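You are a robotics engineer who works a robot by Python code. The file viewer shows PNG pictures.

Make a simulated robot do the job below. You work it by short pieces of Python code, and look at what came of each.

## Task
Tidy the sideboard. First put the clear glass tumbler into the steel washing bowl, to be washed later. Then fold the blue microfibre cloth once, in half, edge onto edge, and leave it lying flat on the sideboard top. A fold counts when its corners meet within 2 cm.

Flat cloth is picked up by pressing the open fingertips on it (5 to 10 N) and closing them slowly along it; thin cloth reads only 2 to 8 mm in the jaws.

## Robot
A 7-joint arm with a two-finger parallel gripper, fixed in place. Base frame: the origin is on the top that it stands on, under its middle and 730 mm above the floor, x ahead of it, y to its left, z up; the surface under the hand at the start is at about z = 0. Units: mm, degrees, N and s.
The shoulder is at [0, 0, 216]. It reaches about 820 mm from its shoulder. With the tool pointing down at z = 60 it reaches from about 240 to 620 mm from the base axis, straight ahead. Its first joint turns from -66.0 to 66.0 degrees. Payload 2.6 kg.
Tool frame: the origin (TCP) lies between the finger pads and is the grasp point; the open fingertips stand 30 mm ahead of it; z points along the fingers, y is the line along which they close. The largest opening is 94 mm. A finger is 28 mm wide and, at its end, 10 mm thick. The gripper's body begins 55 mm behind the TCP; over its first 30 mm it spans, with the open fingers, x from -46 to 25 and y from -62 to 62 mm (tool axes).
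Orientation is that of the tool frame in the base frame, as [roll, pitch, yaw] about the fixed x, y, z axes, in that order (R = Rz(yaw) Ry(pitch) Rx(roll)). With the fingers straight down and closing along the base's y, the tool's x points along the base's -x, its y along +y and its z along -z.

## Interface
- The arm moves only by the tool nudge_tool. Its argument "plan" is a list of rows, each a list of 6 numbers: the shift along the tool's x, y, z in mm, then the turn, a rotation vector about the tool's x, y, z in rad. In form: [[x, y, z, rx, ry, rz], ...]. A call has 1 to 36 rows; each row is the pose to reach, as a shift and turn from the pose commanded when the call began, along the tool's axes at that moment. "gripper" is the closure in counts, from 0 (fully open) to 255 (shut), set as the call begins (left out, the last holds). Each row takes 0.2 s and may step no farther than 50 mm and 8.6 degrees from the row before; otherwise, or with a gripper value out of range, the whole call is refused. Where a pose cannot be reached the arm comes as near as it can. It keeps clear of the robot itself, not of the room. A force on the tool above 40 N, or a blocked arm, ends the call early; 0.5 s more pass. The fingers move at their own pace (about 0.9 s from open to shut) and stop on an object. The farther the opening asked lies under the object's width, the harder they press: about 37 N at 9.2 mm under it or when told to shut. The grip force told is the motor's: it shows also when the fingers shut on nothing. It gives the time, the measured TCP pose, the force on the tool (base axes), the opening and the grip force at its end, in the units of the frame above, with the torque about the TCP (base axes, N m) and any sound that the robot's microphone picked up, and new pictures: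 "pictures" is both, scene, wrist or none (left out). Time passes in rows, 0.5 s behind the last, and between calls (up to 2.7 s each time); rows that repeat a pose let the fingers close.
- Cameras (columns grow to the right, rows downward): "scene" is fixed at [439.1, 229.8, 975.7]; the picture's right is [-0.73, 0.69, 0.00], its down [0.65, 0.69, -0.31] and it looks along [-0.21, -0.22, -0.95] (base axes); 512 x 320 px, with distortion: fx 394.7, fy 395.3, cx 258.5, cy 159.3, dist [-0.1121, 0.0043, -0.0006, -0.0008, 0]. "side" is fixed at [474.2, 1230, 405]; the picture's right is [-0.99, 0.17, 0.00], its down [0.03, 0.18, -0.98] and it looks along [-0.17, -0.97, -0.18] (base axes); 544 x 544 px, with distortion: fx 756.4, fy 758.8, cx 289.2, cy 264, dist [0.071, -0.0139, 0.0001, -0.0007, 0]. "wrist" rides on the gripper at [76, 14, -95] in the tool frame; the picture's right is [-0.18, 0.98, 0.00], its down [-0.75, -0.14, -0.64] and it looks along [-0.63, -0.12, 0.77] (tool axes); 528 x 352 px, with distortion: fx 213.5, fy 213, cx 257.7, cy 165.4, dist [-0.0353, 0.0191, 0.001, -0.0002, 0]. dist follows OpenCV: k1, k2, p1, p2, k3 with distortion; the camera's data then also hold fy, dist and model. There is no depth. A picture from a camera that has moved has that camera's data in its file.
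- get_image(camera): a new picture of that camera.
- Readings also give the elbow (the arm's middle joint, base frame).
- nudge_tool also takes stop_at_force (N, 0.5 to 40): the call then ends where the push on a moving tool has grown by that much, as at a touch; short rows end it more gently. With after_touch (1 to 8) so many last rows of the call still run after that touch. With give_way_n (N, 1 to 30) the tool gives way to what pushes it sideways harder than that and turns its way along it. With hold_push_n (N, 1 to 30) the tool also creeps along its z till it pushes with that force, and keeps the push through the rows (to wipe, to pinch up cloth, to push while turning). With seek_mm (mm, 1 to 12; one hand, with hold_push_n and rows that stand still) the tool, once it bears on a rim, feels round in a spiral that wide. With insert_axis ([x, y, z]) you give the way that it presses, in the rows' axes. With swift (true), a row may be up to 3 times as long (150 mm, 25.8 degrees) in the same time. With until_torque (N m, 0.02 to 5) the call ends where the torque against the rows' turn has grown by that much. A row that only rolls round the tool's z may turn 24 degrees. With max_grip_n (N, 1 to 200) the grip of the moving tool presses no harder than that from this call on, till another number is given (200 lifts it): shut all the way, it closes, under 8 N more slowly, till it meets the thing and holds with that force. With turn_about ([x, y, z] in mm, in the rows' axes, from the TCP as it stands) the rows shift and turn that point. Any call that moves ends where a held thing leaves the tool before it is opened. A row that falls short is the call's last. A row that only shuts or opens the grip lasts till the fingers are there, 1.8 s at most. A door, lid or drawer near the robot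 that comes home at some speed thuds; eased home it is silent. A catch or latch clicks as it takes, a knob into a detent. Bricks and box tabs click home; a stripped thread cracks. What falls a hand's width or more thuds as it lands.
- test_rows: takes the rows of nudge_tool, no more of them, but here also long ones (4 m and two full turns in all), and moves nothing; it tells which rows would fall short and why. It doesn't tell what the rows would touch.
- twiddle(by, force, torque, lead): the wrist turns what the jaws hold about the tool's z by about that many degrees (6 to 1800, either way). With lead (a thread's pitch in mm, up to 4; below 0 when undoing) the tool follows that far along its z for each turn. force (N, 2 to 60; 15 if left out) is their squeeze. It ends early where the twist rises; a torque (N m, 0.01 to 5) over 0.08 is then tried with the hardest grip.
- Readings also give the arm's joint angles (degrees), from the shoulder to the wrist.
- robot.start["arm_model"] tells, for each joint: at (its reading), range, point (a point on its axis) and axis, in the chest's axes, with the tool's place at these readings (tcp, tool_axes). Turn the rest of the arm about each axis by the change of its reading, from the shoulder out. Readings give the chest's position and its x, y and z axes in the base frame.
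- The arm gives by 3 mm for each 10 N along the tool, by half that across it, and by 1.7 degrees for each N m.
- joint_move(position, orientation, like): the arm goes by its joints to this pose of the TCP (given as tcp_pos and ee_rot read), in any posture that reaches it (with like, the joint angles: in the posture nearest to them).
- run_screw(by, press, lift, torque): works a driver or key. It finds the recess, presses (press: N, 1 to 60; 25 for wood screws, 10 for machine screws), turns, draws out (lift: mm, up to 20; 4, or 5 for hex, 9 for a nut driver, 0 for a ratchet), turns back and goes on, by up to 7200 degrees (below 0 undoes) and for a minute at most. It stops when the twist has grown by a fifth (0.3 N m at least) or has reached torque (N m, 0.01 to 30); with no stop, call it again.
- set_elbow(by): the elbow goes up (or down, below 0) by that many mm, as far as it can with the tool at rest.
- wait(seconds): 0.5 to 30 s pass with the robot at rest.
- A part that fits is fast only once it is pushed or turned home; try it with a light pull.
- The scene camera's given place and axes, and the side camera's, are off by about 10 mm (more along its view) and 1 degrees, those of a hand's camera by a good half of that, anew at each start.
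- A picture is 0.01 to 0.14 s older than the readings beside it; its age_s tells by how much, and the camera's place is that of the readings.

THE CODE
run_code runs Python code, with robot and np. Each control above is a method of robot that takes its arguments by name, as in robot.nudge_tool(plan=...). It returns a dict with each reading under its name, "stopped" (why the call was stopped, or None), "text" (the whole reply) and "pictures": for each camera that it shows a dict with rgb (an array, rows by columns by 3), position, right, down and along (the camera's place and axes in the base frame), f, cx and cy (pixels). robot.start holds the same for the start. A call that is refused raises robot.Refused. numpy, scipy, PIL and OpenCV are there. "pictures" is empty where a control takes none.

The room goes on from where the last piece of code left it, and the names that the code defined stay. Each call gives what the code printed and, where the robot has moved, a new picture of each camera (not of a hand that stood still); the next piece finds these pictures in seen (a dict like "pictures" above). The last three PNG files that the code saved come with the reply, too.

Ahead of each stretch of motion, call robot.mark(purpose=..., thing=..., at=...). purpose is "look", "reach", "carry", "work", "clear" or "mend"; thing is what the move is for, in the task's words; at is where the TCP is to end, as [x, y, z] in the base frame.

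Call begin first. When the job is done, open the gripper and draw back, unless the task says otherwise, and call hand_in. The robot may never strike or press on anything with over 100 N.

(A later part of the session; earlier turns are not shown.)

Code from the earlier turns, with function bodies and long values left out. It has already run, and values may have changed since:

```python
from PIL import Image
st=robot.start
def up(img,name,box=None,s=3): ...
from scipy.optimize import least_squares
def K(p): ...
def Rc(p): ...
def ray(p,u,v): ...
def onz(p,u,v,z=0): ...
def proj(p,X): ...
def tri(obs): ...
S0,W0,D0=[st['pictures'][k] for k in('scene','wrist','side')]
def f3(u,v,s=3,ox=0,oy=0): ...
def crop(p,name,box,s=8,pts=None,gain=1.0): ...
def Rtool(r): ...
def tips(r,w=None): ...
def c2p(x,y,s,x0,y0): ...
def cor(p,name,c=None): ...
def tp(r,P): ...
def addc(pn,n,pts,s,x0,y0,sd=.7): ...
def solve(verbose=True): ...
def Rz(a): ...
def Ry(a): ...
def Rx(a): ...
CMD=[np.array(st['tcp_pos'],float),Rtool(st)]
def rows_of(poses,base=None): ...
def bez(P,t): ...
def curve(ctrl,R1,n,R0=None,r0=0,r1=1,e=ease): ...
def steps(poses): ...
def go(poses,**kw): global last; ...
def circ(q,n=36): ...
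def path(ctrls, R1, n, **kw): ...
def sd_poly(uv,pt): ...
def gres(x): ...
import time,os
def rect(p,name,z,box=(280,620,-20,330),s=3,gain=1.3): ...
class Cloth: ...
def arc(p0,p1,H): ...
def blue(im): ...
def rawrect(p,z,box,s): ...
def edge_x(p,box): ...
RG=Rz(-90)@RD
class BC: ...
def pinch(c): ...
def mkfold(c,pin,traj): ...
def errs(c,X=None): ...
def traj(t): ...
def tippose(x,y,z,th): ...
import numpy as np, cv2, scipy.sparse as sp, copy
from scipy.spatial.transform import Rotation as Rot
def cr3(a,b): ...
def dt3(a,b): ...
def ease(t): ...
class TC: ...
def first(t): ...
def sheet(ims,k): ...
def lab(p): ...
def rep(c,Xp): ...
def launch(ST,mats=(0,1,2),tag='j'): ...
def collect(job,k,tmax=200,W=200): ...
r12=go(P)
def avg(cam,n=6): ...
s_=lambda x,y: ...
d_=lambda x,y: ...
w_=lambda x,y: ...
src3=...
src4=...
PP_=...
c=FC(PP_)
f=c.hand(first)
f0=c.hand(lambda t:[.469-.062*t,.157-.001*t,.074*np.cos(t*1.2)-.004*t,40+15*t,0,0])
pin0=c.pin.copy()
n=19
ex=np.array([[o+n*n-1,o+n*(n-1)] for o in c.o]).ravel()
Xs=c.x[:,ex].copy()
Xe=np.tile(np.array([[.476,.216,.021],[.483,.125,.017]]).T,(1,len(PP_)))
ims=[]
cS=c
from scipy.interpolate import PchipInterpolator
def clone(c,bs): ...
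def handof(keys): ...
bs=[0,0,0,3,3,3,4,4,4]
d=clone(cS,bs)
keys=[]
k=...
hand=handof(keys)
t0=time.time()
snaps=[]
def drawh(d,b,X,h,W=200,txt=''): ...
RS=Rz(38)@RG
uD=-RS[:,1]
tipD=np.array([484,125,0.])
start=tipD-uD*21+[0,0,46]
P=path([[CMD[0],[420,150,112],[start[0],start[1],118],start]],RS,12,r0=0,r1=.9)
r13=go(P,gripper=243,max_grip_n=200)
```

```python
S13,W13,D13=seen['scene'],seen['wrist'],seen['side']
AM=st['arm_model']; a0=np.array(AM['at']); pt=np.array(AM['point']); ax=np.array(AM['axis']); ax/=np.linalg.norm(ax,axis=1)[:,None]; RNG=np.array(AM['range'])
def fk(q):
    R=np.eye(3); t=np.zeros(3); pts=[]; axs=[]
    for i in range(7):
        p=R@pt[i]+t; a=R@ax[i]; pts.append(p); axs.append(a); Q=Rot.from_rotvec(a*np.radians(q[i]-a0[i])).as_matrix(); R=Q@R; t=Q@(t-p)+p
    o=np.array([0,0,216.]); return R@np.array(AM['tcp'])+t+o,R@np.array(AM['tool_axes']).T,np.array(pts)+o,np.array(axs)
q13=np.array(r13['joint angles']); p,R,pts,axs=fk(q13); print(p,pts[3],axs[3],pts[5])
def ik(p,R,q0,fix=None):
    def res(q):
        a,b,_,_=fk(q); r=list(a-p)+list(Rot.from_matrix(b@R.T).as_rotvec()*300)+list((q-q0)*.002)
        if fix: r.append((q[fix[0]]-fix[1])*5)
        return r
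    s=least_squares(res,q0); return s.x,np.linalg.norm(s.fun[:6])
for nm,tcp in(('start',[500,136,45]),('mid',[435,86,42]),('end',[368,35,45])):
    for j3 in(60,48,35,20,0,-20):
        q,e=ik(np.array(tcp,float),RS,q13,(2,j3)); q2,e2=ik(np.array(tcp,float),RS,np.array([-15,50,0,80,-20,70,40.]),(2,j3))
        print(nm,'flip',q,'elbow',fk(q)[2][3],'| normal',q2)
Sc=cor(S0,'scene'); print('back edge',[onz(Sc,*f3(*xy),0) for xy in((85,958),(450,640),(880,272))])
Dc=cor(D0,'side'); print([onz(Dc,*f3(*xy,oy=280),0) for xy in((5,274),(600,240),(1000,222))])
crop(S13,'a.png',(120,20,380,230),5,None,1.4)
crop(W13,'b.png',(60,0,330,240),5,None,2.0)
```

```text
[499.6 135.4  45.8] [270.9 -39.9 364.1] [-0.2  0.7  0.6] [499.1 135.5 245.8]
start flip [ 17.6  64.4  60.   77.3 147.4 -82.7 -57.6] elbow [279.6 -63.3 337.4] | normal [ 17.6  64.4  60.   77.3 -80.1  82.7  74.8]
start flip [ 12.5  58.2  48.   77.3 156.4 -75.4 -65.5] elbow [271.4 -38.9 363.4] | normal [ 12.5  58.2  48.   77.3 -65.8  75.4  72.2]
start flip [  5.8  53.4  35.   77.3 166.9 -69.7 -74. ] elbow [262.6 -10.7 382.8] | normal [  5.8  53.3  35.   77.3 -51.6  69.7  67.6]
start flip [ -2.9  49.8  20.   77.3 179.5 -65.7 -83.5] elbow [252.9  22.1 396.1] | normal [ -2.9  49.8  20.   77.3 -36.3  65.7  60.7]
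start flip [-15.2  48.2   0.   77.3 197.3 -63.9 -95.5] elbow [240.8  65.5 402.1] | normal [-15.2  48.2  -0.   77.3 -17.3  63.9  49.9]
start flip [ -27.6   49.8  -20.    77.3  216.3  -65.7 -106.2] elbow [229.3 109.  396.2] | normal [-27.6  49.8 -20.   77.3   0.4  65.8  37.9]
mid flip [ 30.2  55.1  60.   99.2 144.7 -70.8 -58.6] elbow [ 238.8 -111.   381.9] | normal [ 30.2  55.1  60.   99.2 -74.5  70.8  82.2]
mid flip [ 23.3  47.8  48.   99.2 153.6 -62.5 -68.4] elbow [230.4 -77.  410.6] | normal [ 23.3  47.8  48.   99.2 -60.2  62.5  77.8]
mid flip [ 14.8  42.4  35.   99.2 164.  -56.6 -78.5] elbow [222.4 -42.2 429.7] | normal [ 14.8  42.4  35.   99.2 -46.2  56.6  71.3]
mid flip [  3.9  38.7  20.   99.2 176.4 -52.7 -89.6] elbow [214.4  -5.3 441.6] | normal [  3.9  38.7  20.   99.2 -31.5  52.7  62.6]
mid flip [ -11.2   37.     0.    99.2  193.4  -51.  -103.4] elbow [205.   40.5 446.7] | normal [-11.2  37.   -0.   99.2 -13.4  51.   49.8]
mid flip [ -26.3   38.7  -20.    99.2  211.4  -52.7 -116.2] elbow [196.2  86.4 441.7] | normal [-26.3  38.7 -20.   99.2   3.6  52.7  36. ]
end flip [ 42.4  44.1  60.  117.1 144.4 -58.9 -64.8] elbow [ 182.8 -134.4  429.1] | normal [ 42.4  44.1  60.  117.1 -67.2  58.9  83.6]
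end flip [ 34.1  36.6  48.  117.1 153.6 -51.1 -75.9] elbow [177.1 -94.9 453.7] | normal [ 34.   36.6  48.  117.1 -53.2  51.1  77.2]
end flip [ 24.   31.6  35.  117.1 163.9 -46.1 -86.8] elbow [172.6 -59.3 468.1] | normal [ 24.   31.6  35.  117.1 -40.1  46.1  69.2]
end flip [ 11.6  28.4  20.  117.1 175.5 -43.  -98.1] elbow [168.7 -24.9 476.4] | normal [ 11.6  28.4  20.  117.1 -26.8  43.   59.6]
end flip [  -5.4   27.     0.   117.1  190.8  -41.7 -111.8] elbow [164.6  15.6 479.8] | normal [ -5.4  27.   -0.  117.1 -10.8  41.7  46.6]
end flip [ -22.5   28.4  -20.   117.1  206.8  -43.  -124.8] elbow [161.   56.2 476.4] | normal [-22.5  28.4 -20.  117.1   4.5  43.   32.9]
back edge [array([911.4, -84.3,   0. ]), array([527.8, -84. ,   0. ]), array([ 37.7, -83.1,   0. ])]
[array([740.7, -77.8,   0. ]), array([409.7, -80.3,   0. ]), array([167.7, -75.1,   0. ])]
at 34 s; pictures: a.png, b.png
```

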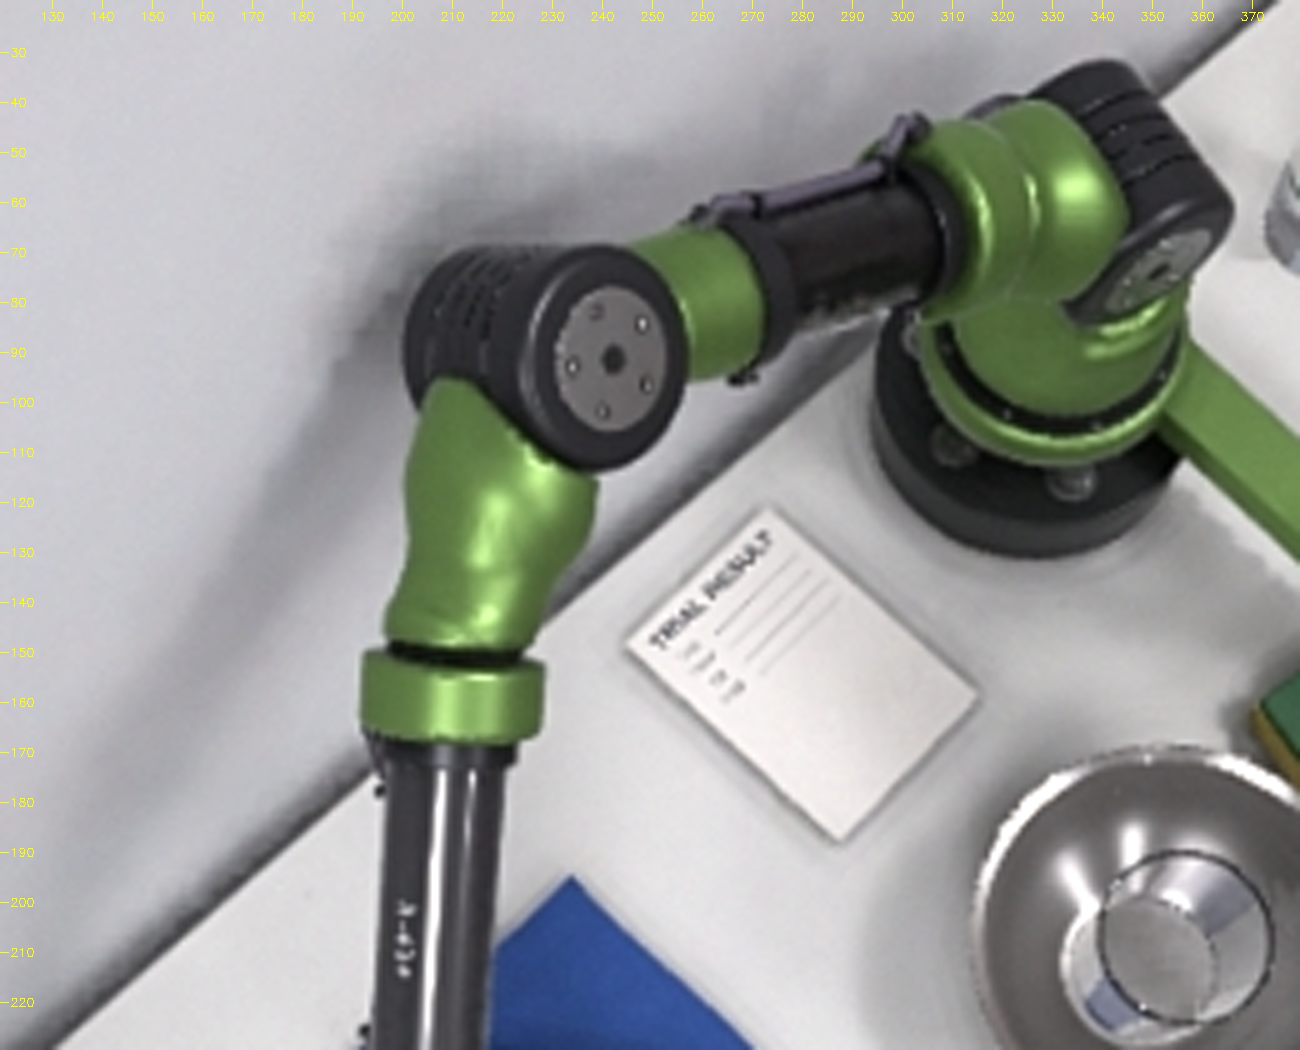

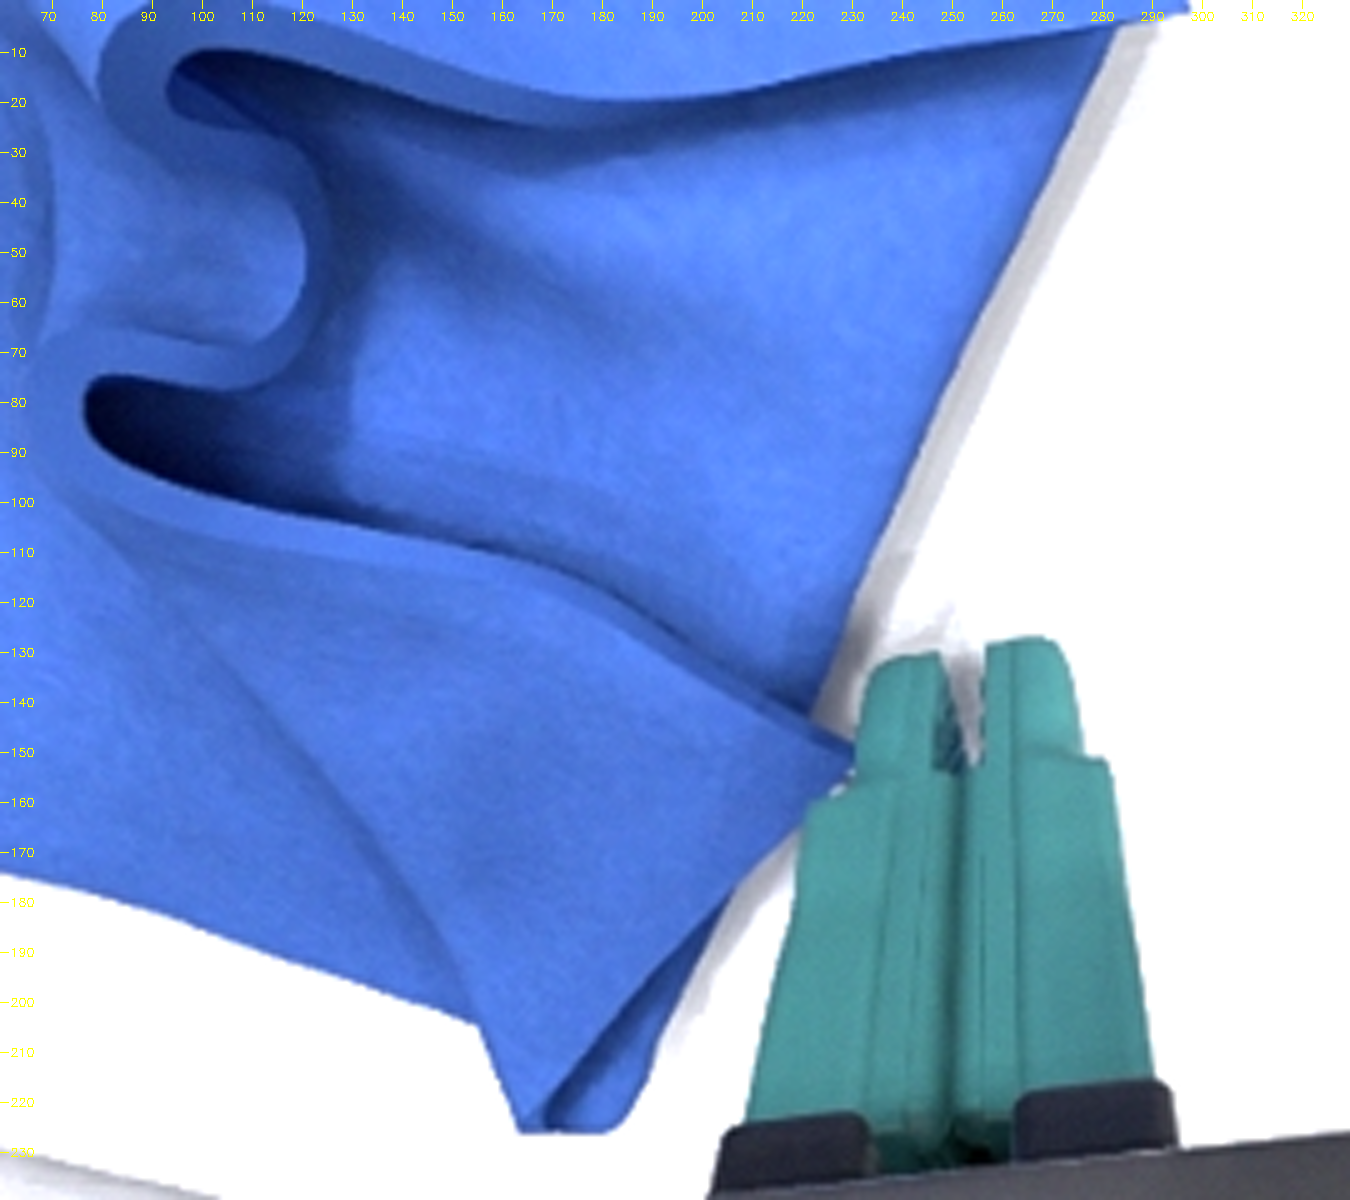

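```python
CMD[:]=[np.array(r13['tcp_pos'],float),Rtool(r13)]
RC=Rz(-23)@RG; uC=-RC[:,1]
start=np.array([477,216,0.])-uC*20+[0,0,49]
P=path([[CMD[0],[508,160,50],[508,195,50],start]],RC,10,r0=0,r1=1)
print(steps(P)); print(robot.test_rows(plan=rows_of(P))['text'])
q=q13.copy()
for p,R in P: q,e=ik(p,R,q,(4,156)); print(p,q,fk(q)[2][3])
```

```text
(np.float64(11.20059483356535), np.float64(7.63842897345022))
every row is in reach
[500.5 137.5  45.5] [ 12.5  58.5  48.5  77.1 156.  -75.7 -61.7] [271.9 -38.9 362.4]
[502.  143.   46.4] [ 11.8  59.   48.8  76.1 156.  -76.5 -55.7] [273.6 -35.7 360.1]
[503.8 151.2  47.5] [ 10.7  59.7  49.2  74.7 156.  -77.6 -48.2] [275.8 -30.7 357. ]
[505.1 161.4  48.4] [  9.3  60.4  49.7  73.2 156.  -78.7 -39.8] [278.2 -24.3 353.4]
[505.5 172.5  49.1] [  7.9  61.1  50.   71.8 156.  -79.8 -31. ] [280.4 -17.3 350.1]
[504.8 183.7  49.5] [  6.4  61.7  50.3  70.6 156.  -80.5 -22.1] [282.  -10.4 347.4]
[502.8 193.8  49.5] [  5.2  62.   50.4  70.  156.  -81.  -13.8] [282.9  -4.3 345.8]
[499.8 201.7  49.3] [  4.3  62.1  50.4  69.9 156.  -81.   -6.4] [283.    0.2 345.6]
[496.8 206.6  49.1] [  3.8  61.9  50.4  70.3 156.  -80.7  -0.4] [282.7   2.7 346.4]
[495.4 208.2  49. ] [  3.6  61.8  50.3  70.5 156.  -80.6   3.8] [282.4   3.5 346.9]
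at 34 s; pictures: scene, wrist, side
```

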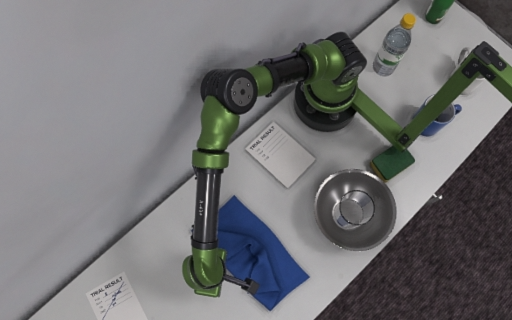

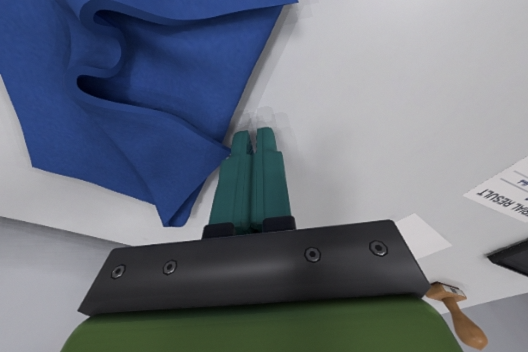

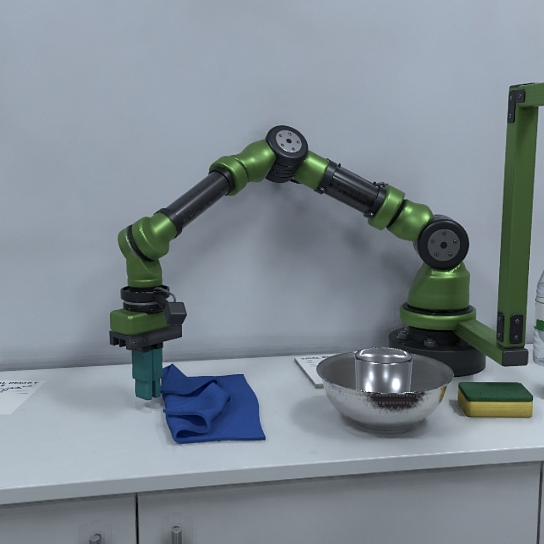

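```python
robot.mark(purpose='mend',thing='blue microfibre cloth: front corner that flapped back',at=list(map(float,start)))
r14=go(P)
```

```text
clock: 36.7
tcp_pos: [494.9, 208.8, 49.3]
ee_rot: [-179.9, 0.1, 66.5]
contact_force: [0.6, -0.2, 0.2]
moment: [0.02, 0.02, 0.0]
width: 4.6
grasp_force: 0.1
joint angles: [6.2, 65.3, 57.5, 70.1, 150.9, -85.1, 8.6]
elbow: [288.8, -7.8, 333.8]
joints allow a turn about the tool's z of: [170.0, -220.0]
chest position: [0.5, -0.3, 215.8]
chest axes: [[1.0, 0.0, 0.0], [0.0, 1.0, 0.0], [0.0, 0.0, 1.0]]
at 37 s; pictures: scene, wrist, side
```

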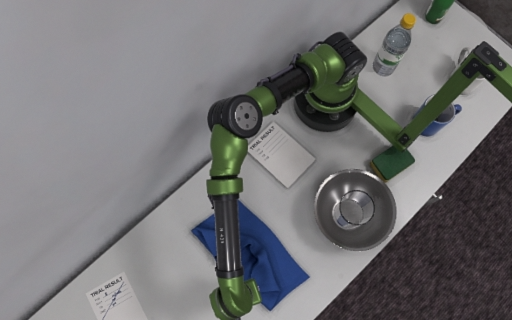

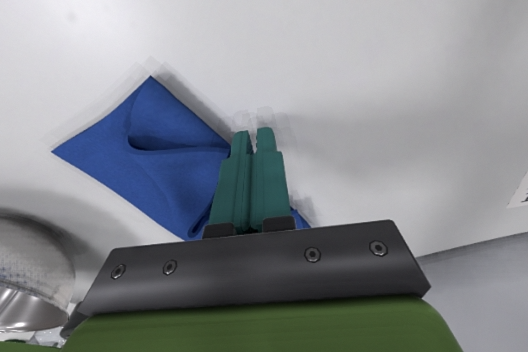

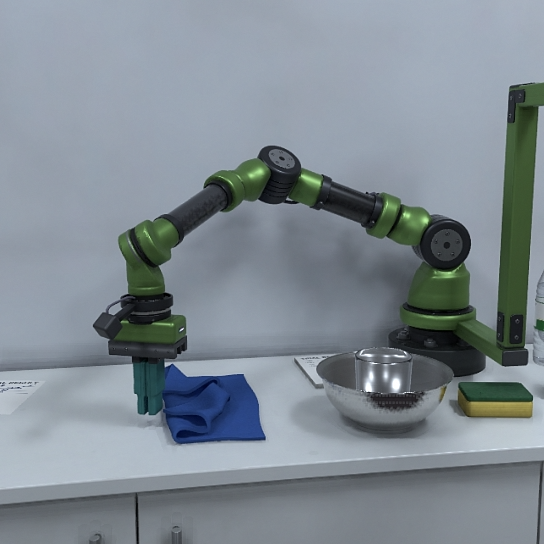

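```python
S14,W14,D14=seen['scene'],seen['wrist'],seen['side']
crop(D14,'a.png',(125,375,230,450),12,proj(cor(D14,'side'),tips(r14)),1.7)
crop(W14,'b.png',(90,60,300,240),6,proj(cor(W14,'wrist'),np.vstack([tips(r14),[[477.1,216.3,24.4],[465.1,280.2,10.4],[418,264.2,18.3]]])),2.0)
q=np.array(r14['joint angles'])
for j5 in(156,148,140):
    for tcp in([495,208,49],[435,234,48],[370,272,43]): print(j5,fk(ik(np.array(tcp,float),RC,q,(4,j5))[0])[2][3],end=' ')
    print()
```

```text
156 [282.2   3.2 347.3] 156 [263.1  11.9 382. ] 156 [243.6  38.9 405.9] 
148 [291.3 -14.7 324.8] 148 [276.8 -10.4 358. ] 148 [261.9  16.2 383.5] 
140 [299.9 -30.3 293.7] 140 [291.1 -32.1 321.4] 140 [282.3  -7.9 347. ]
at 37 s; pictures: a.png, b.png
```

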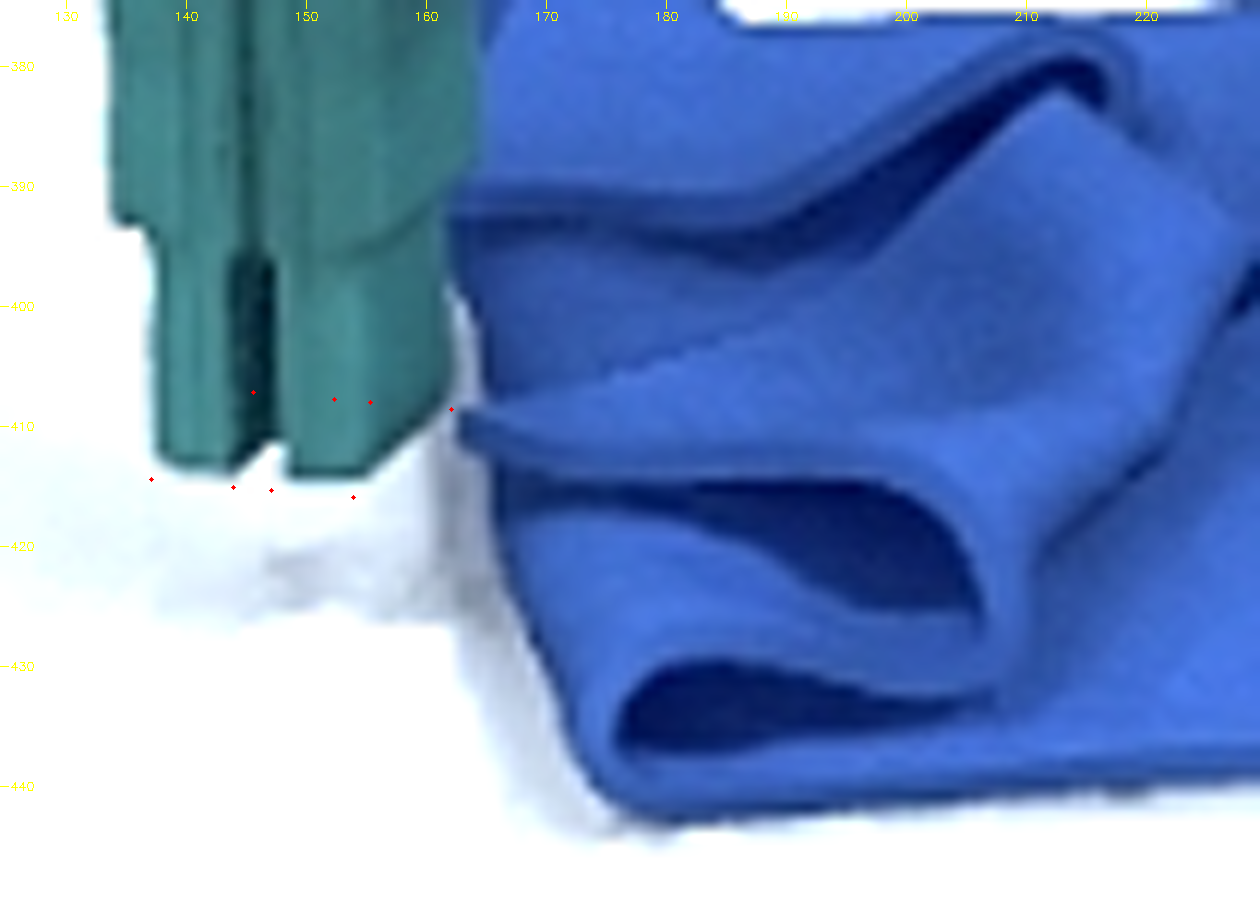

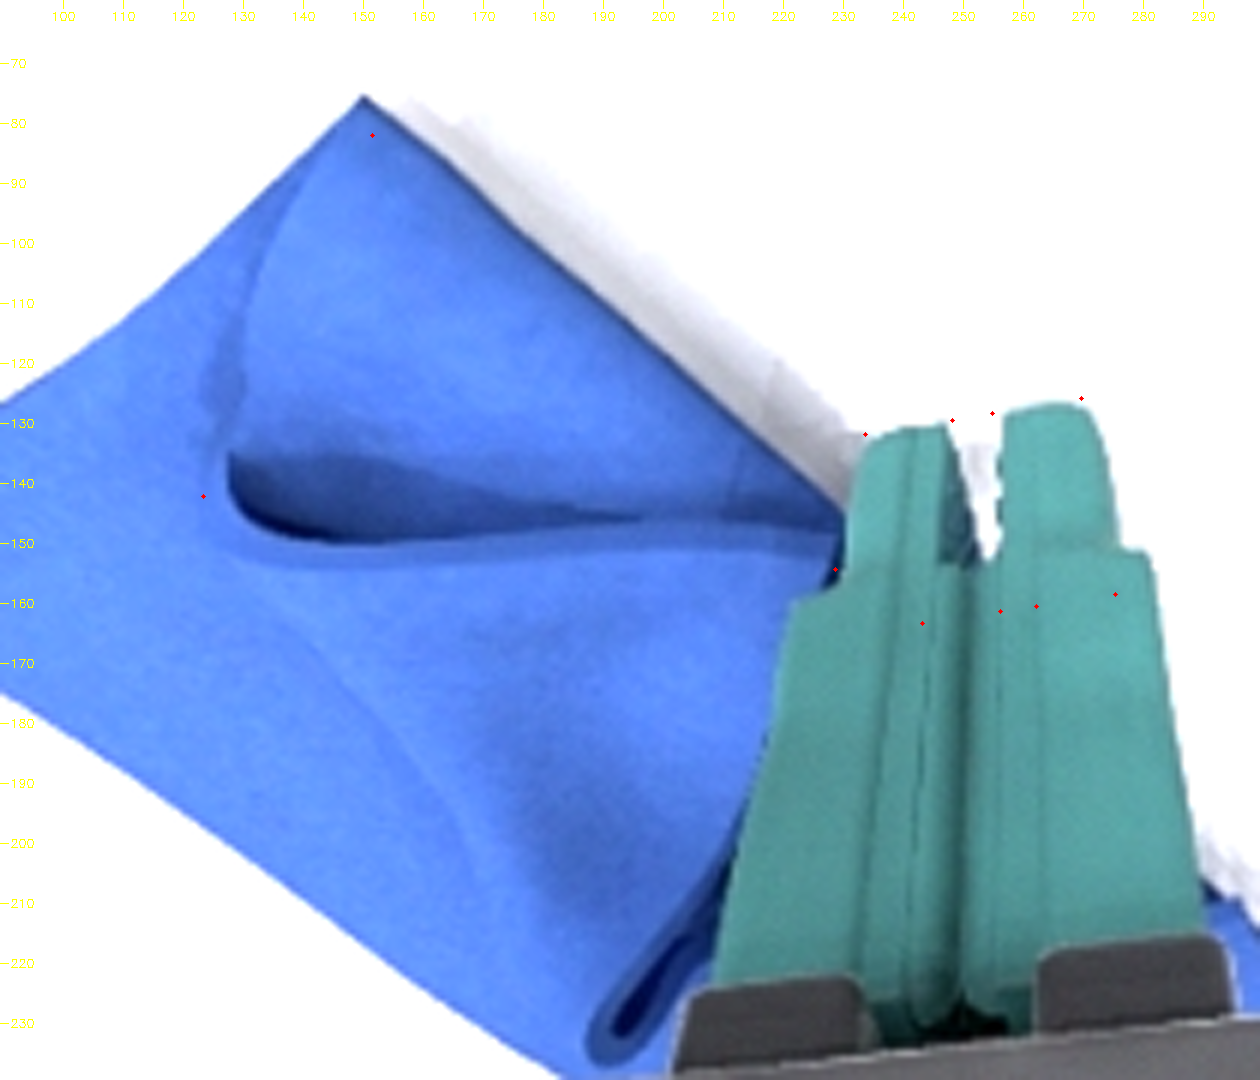

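```python
ks=np.array([[495.4,208.2,49],[490,210.6,46],[478,215.7,45.8],[452,227,46],[425,238.5,44],[400,250,42],[372,264,41.5]],float)
sd=np.r_[0,np.cumsum(np.linalg.norm(np.diff(ks,axis=0),axis=1))]; pc=PchipInterpolator(sd,ks)
P=[(pc(sd[-1]*ease(i/15)),RC) for i in range(1,16)]
print(steps(P))
robot.mark(purpose='mend',thing='blue microfibre cloth: turn the front corner over onto the near corner',at=[372,264,41.5])
r15=go(P)
```

```text
(np.float64(13.628324393777113), np.float64(1.629233652939691e-14))
clock: 40.0
tcp_pos: [373.9, 268.6, 43.2]
ee_rot: [180.0, 0.2, 66.7]
contact_force: [-0.1, -0.2, -0.2]
moment: [-0.01, -0.04, 0.01]
width: 4.6
grasp_force: 0.2
joint angles: [2.8, 55.4, 57.4, 94.8, 147.2, -71.6, 24.6]
elbow: [263.7, 10.7, 379.2]
joints allow a turn about the tool's z of: [160.0, -250.0]
chest position: [0.5, -0.3, 215.8]
chest axes: [[1.0, 0.0, 0.0], [0.0, 1.0, 0.0], [0.0, 0.0, 1.0]]
at 40 s; pictures: scene, wrist, side
```

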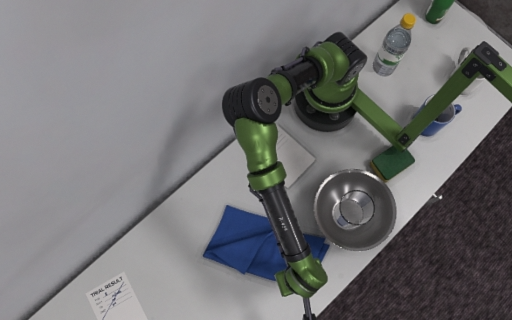

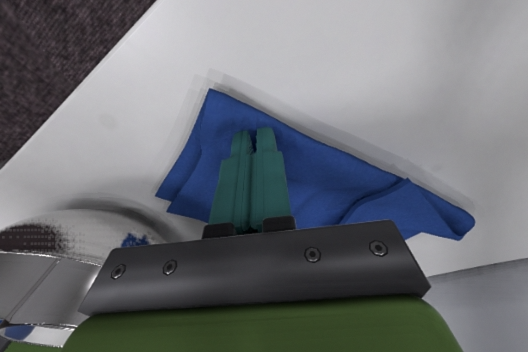

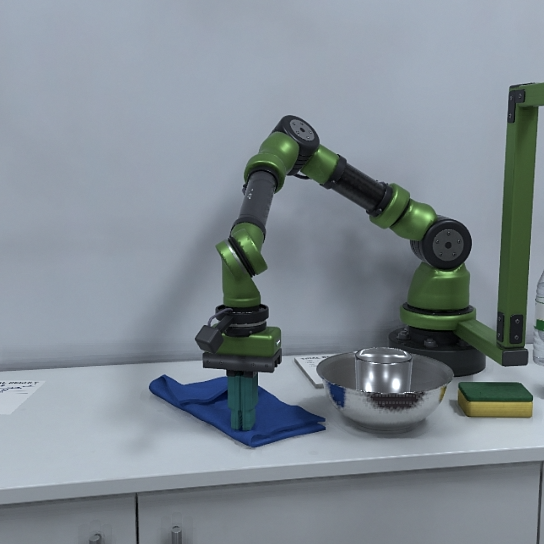

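```python
S15,W15,D15=seen['scene'],seen['wrist'],seen['side']
crop(D15,'a.png',(140,360,340,460),8,None,1.7)
crop(W15,'b.png',(130,70,490,260),4,None,2.0)
rect(cor(S15,'scene'),'c.png',7,box=(240,540,0,350),s=3.5,gain=2.0)
```

```text
at 40 s; pictures: a.png, b.png, c.png
```

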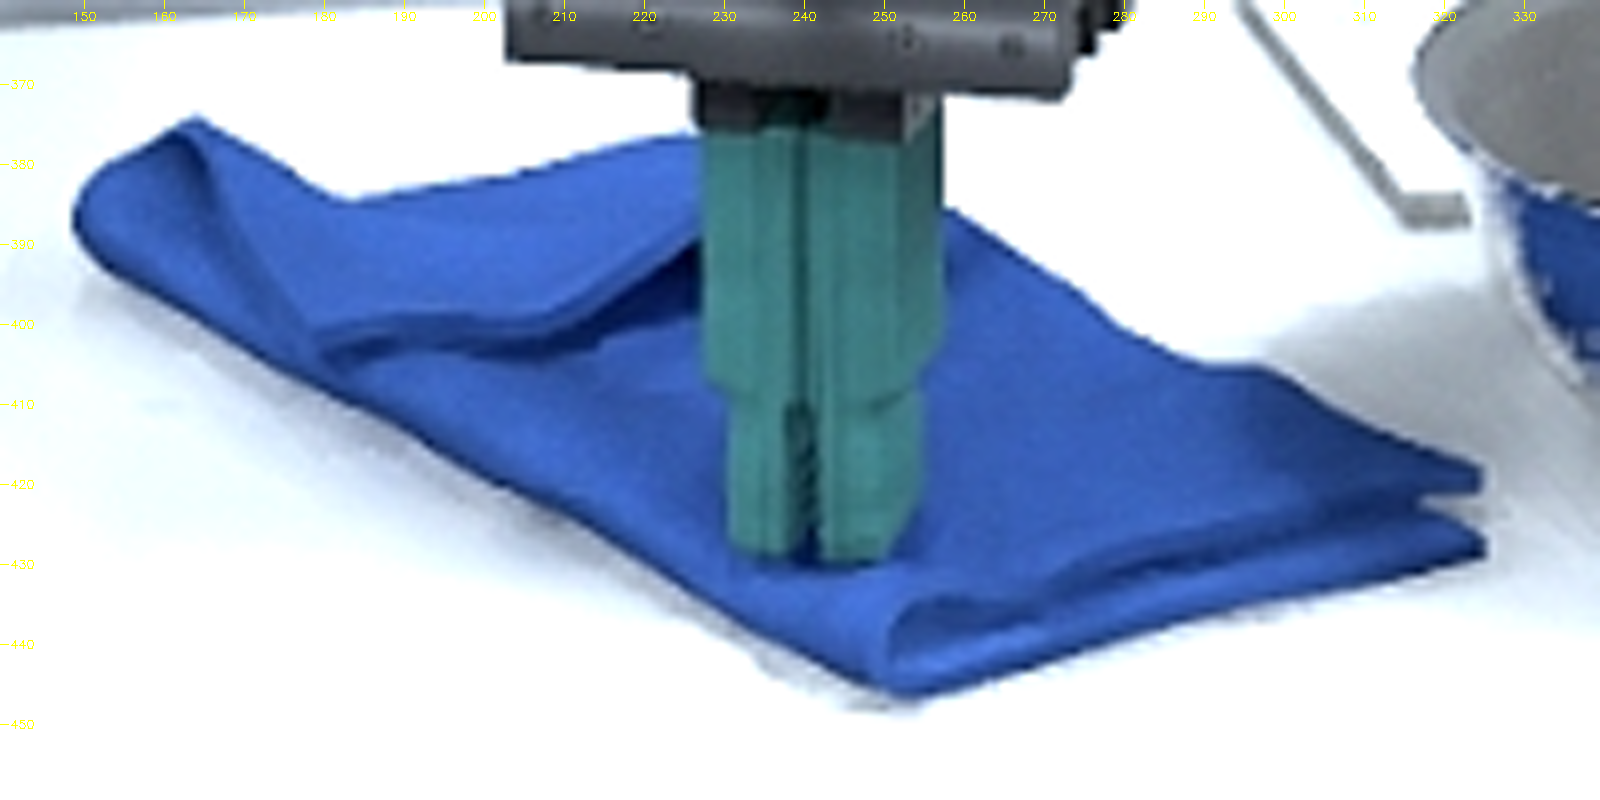

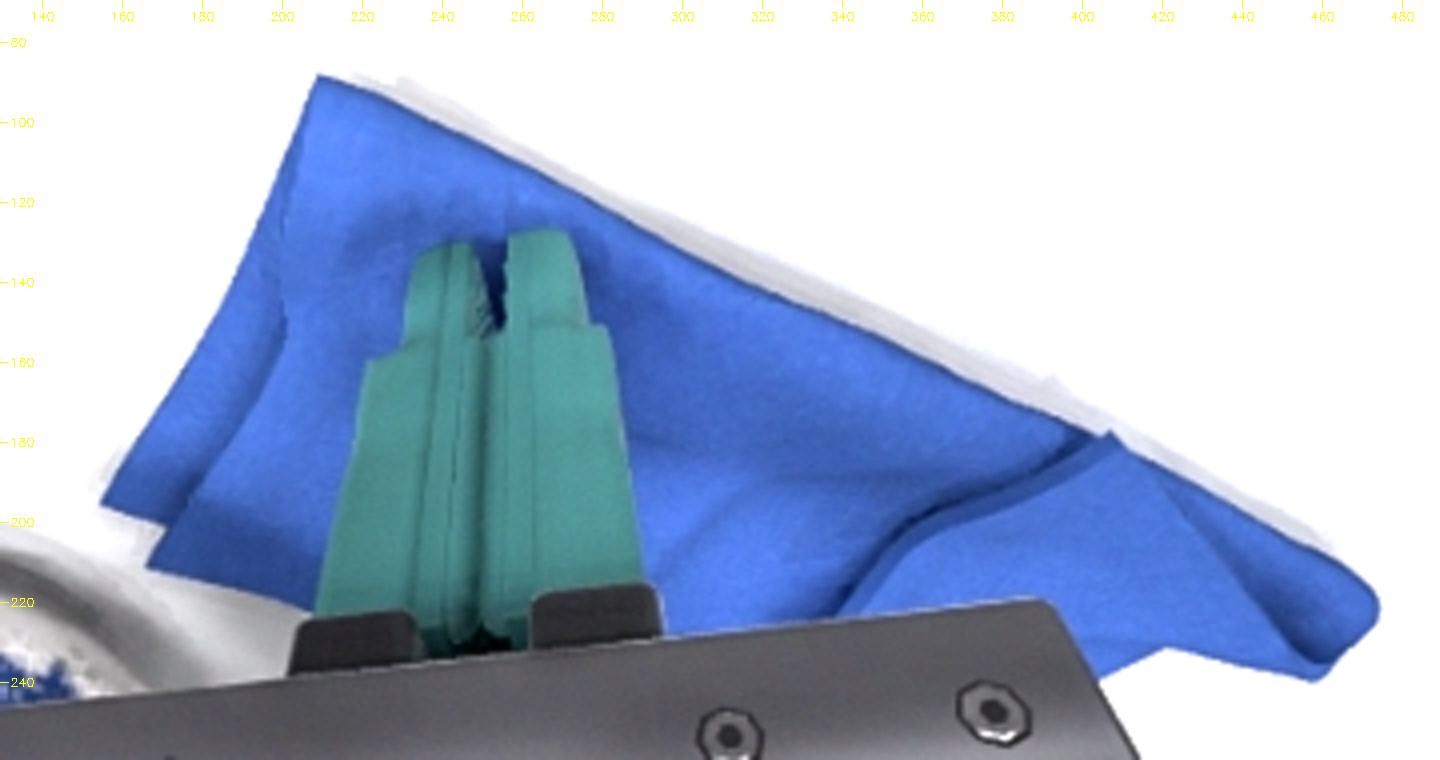

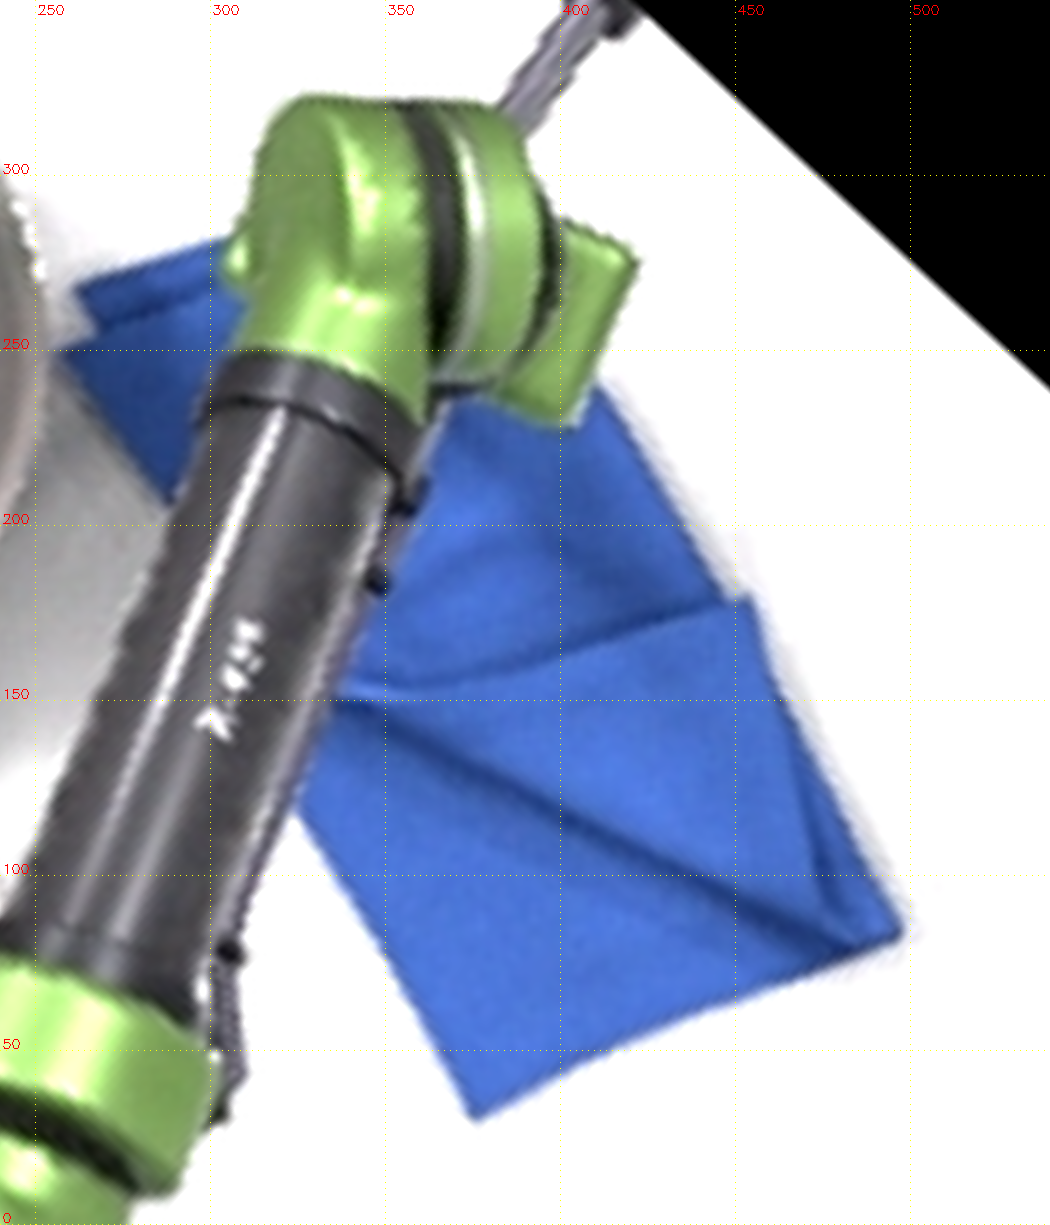

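```python
print('front edge',[onz(cor(S0,'scene'),*f3(*xy),0) for xy in((940,958),(1090,805),(1530,322))])
CMD[:]=[np.array(r15['tcp_pos'],float),Rtool(r15)]
P=path([[CMD[0],[395,279,42.3],[420,285,42.3],[448,284,42.3]]],CMD[1],10)
print(steps(P))
robot.mark(purpose='mend',thing='blue microfibre cloth: draw it back from the bowl and straight',at=[448,284,42.3])
r16=go(P)
```

```text
front edge [array([406.7, 362.2,   0. ]), array([240.1, 362.2,  -0. ]), array([-377.8,  361.1,    0. ])]
(np.float64(11.315554026036512), np.float64(1.9953964939084014e-15))
clock: 42.3
tcp_pos: [445.4, 284.8, 42.5]
ee_rot: [-179.9, 0.3, 66.7]
contact_force: [0.2, 0.2, 0.2]
moment: [0.01, -0.01, 0.01]
width: 4.6
grasp_force: 0.0
joint angles: [-2.7, 64.3, 56.1, 73.3, 150.4, -82.1, 17.9]
elbow: [286.7, 36.6, 339.3]
joints allow a turn about the tool's z of: [160.0, -240.0]
chest position: [0.5, -0.3, 215.8]
chest axes: [[1.0, 0.0, 0.0], [0.0, 1.0, 0.0], [0.0, 0.0, 1.0]]
at 42 s; pictures: scene, wrist, side
```

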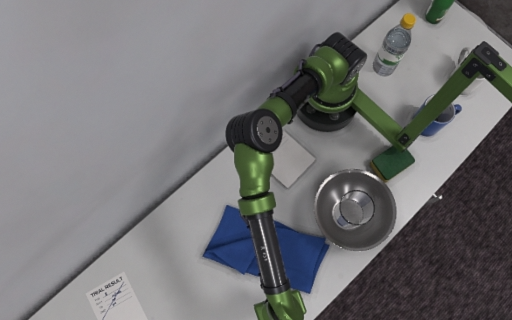

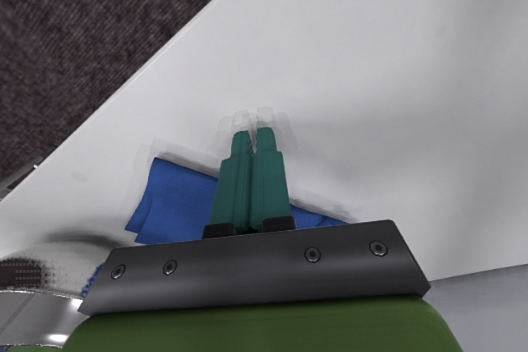

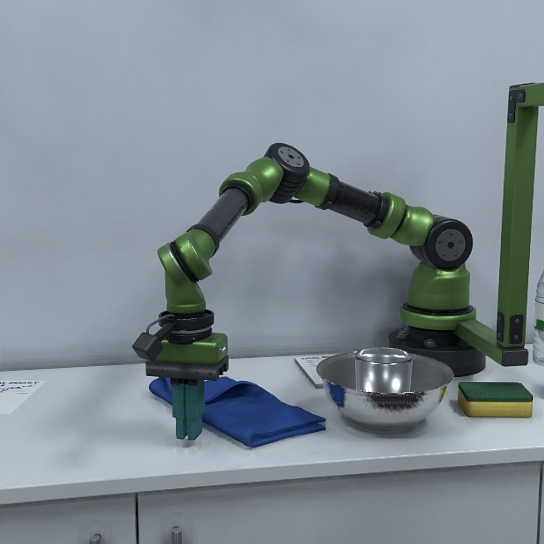

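```python
S16,W16,D16=seen['scene'],seen['wrist'],seen['side']
crop(D16,'a.png',(140,360,340,460),8,None,1.7)
crop(W16,'b.png',(100,130,380,270),5,None,2.0)
rect(cor(S16,'scene'),'c.png',7,box=(230,530,0,350),s=3.5,gain=2.0)
```

```text
at 42 s; pictures: a.png, b.png, c.png
```

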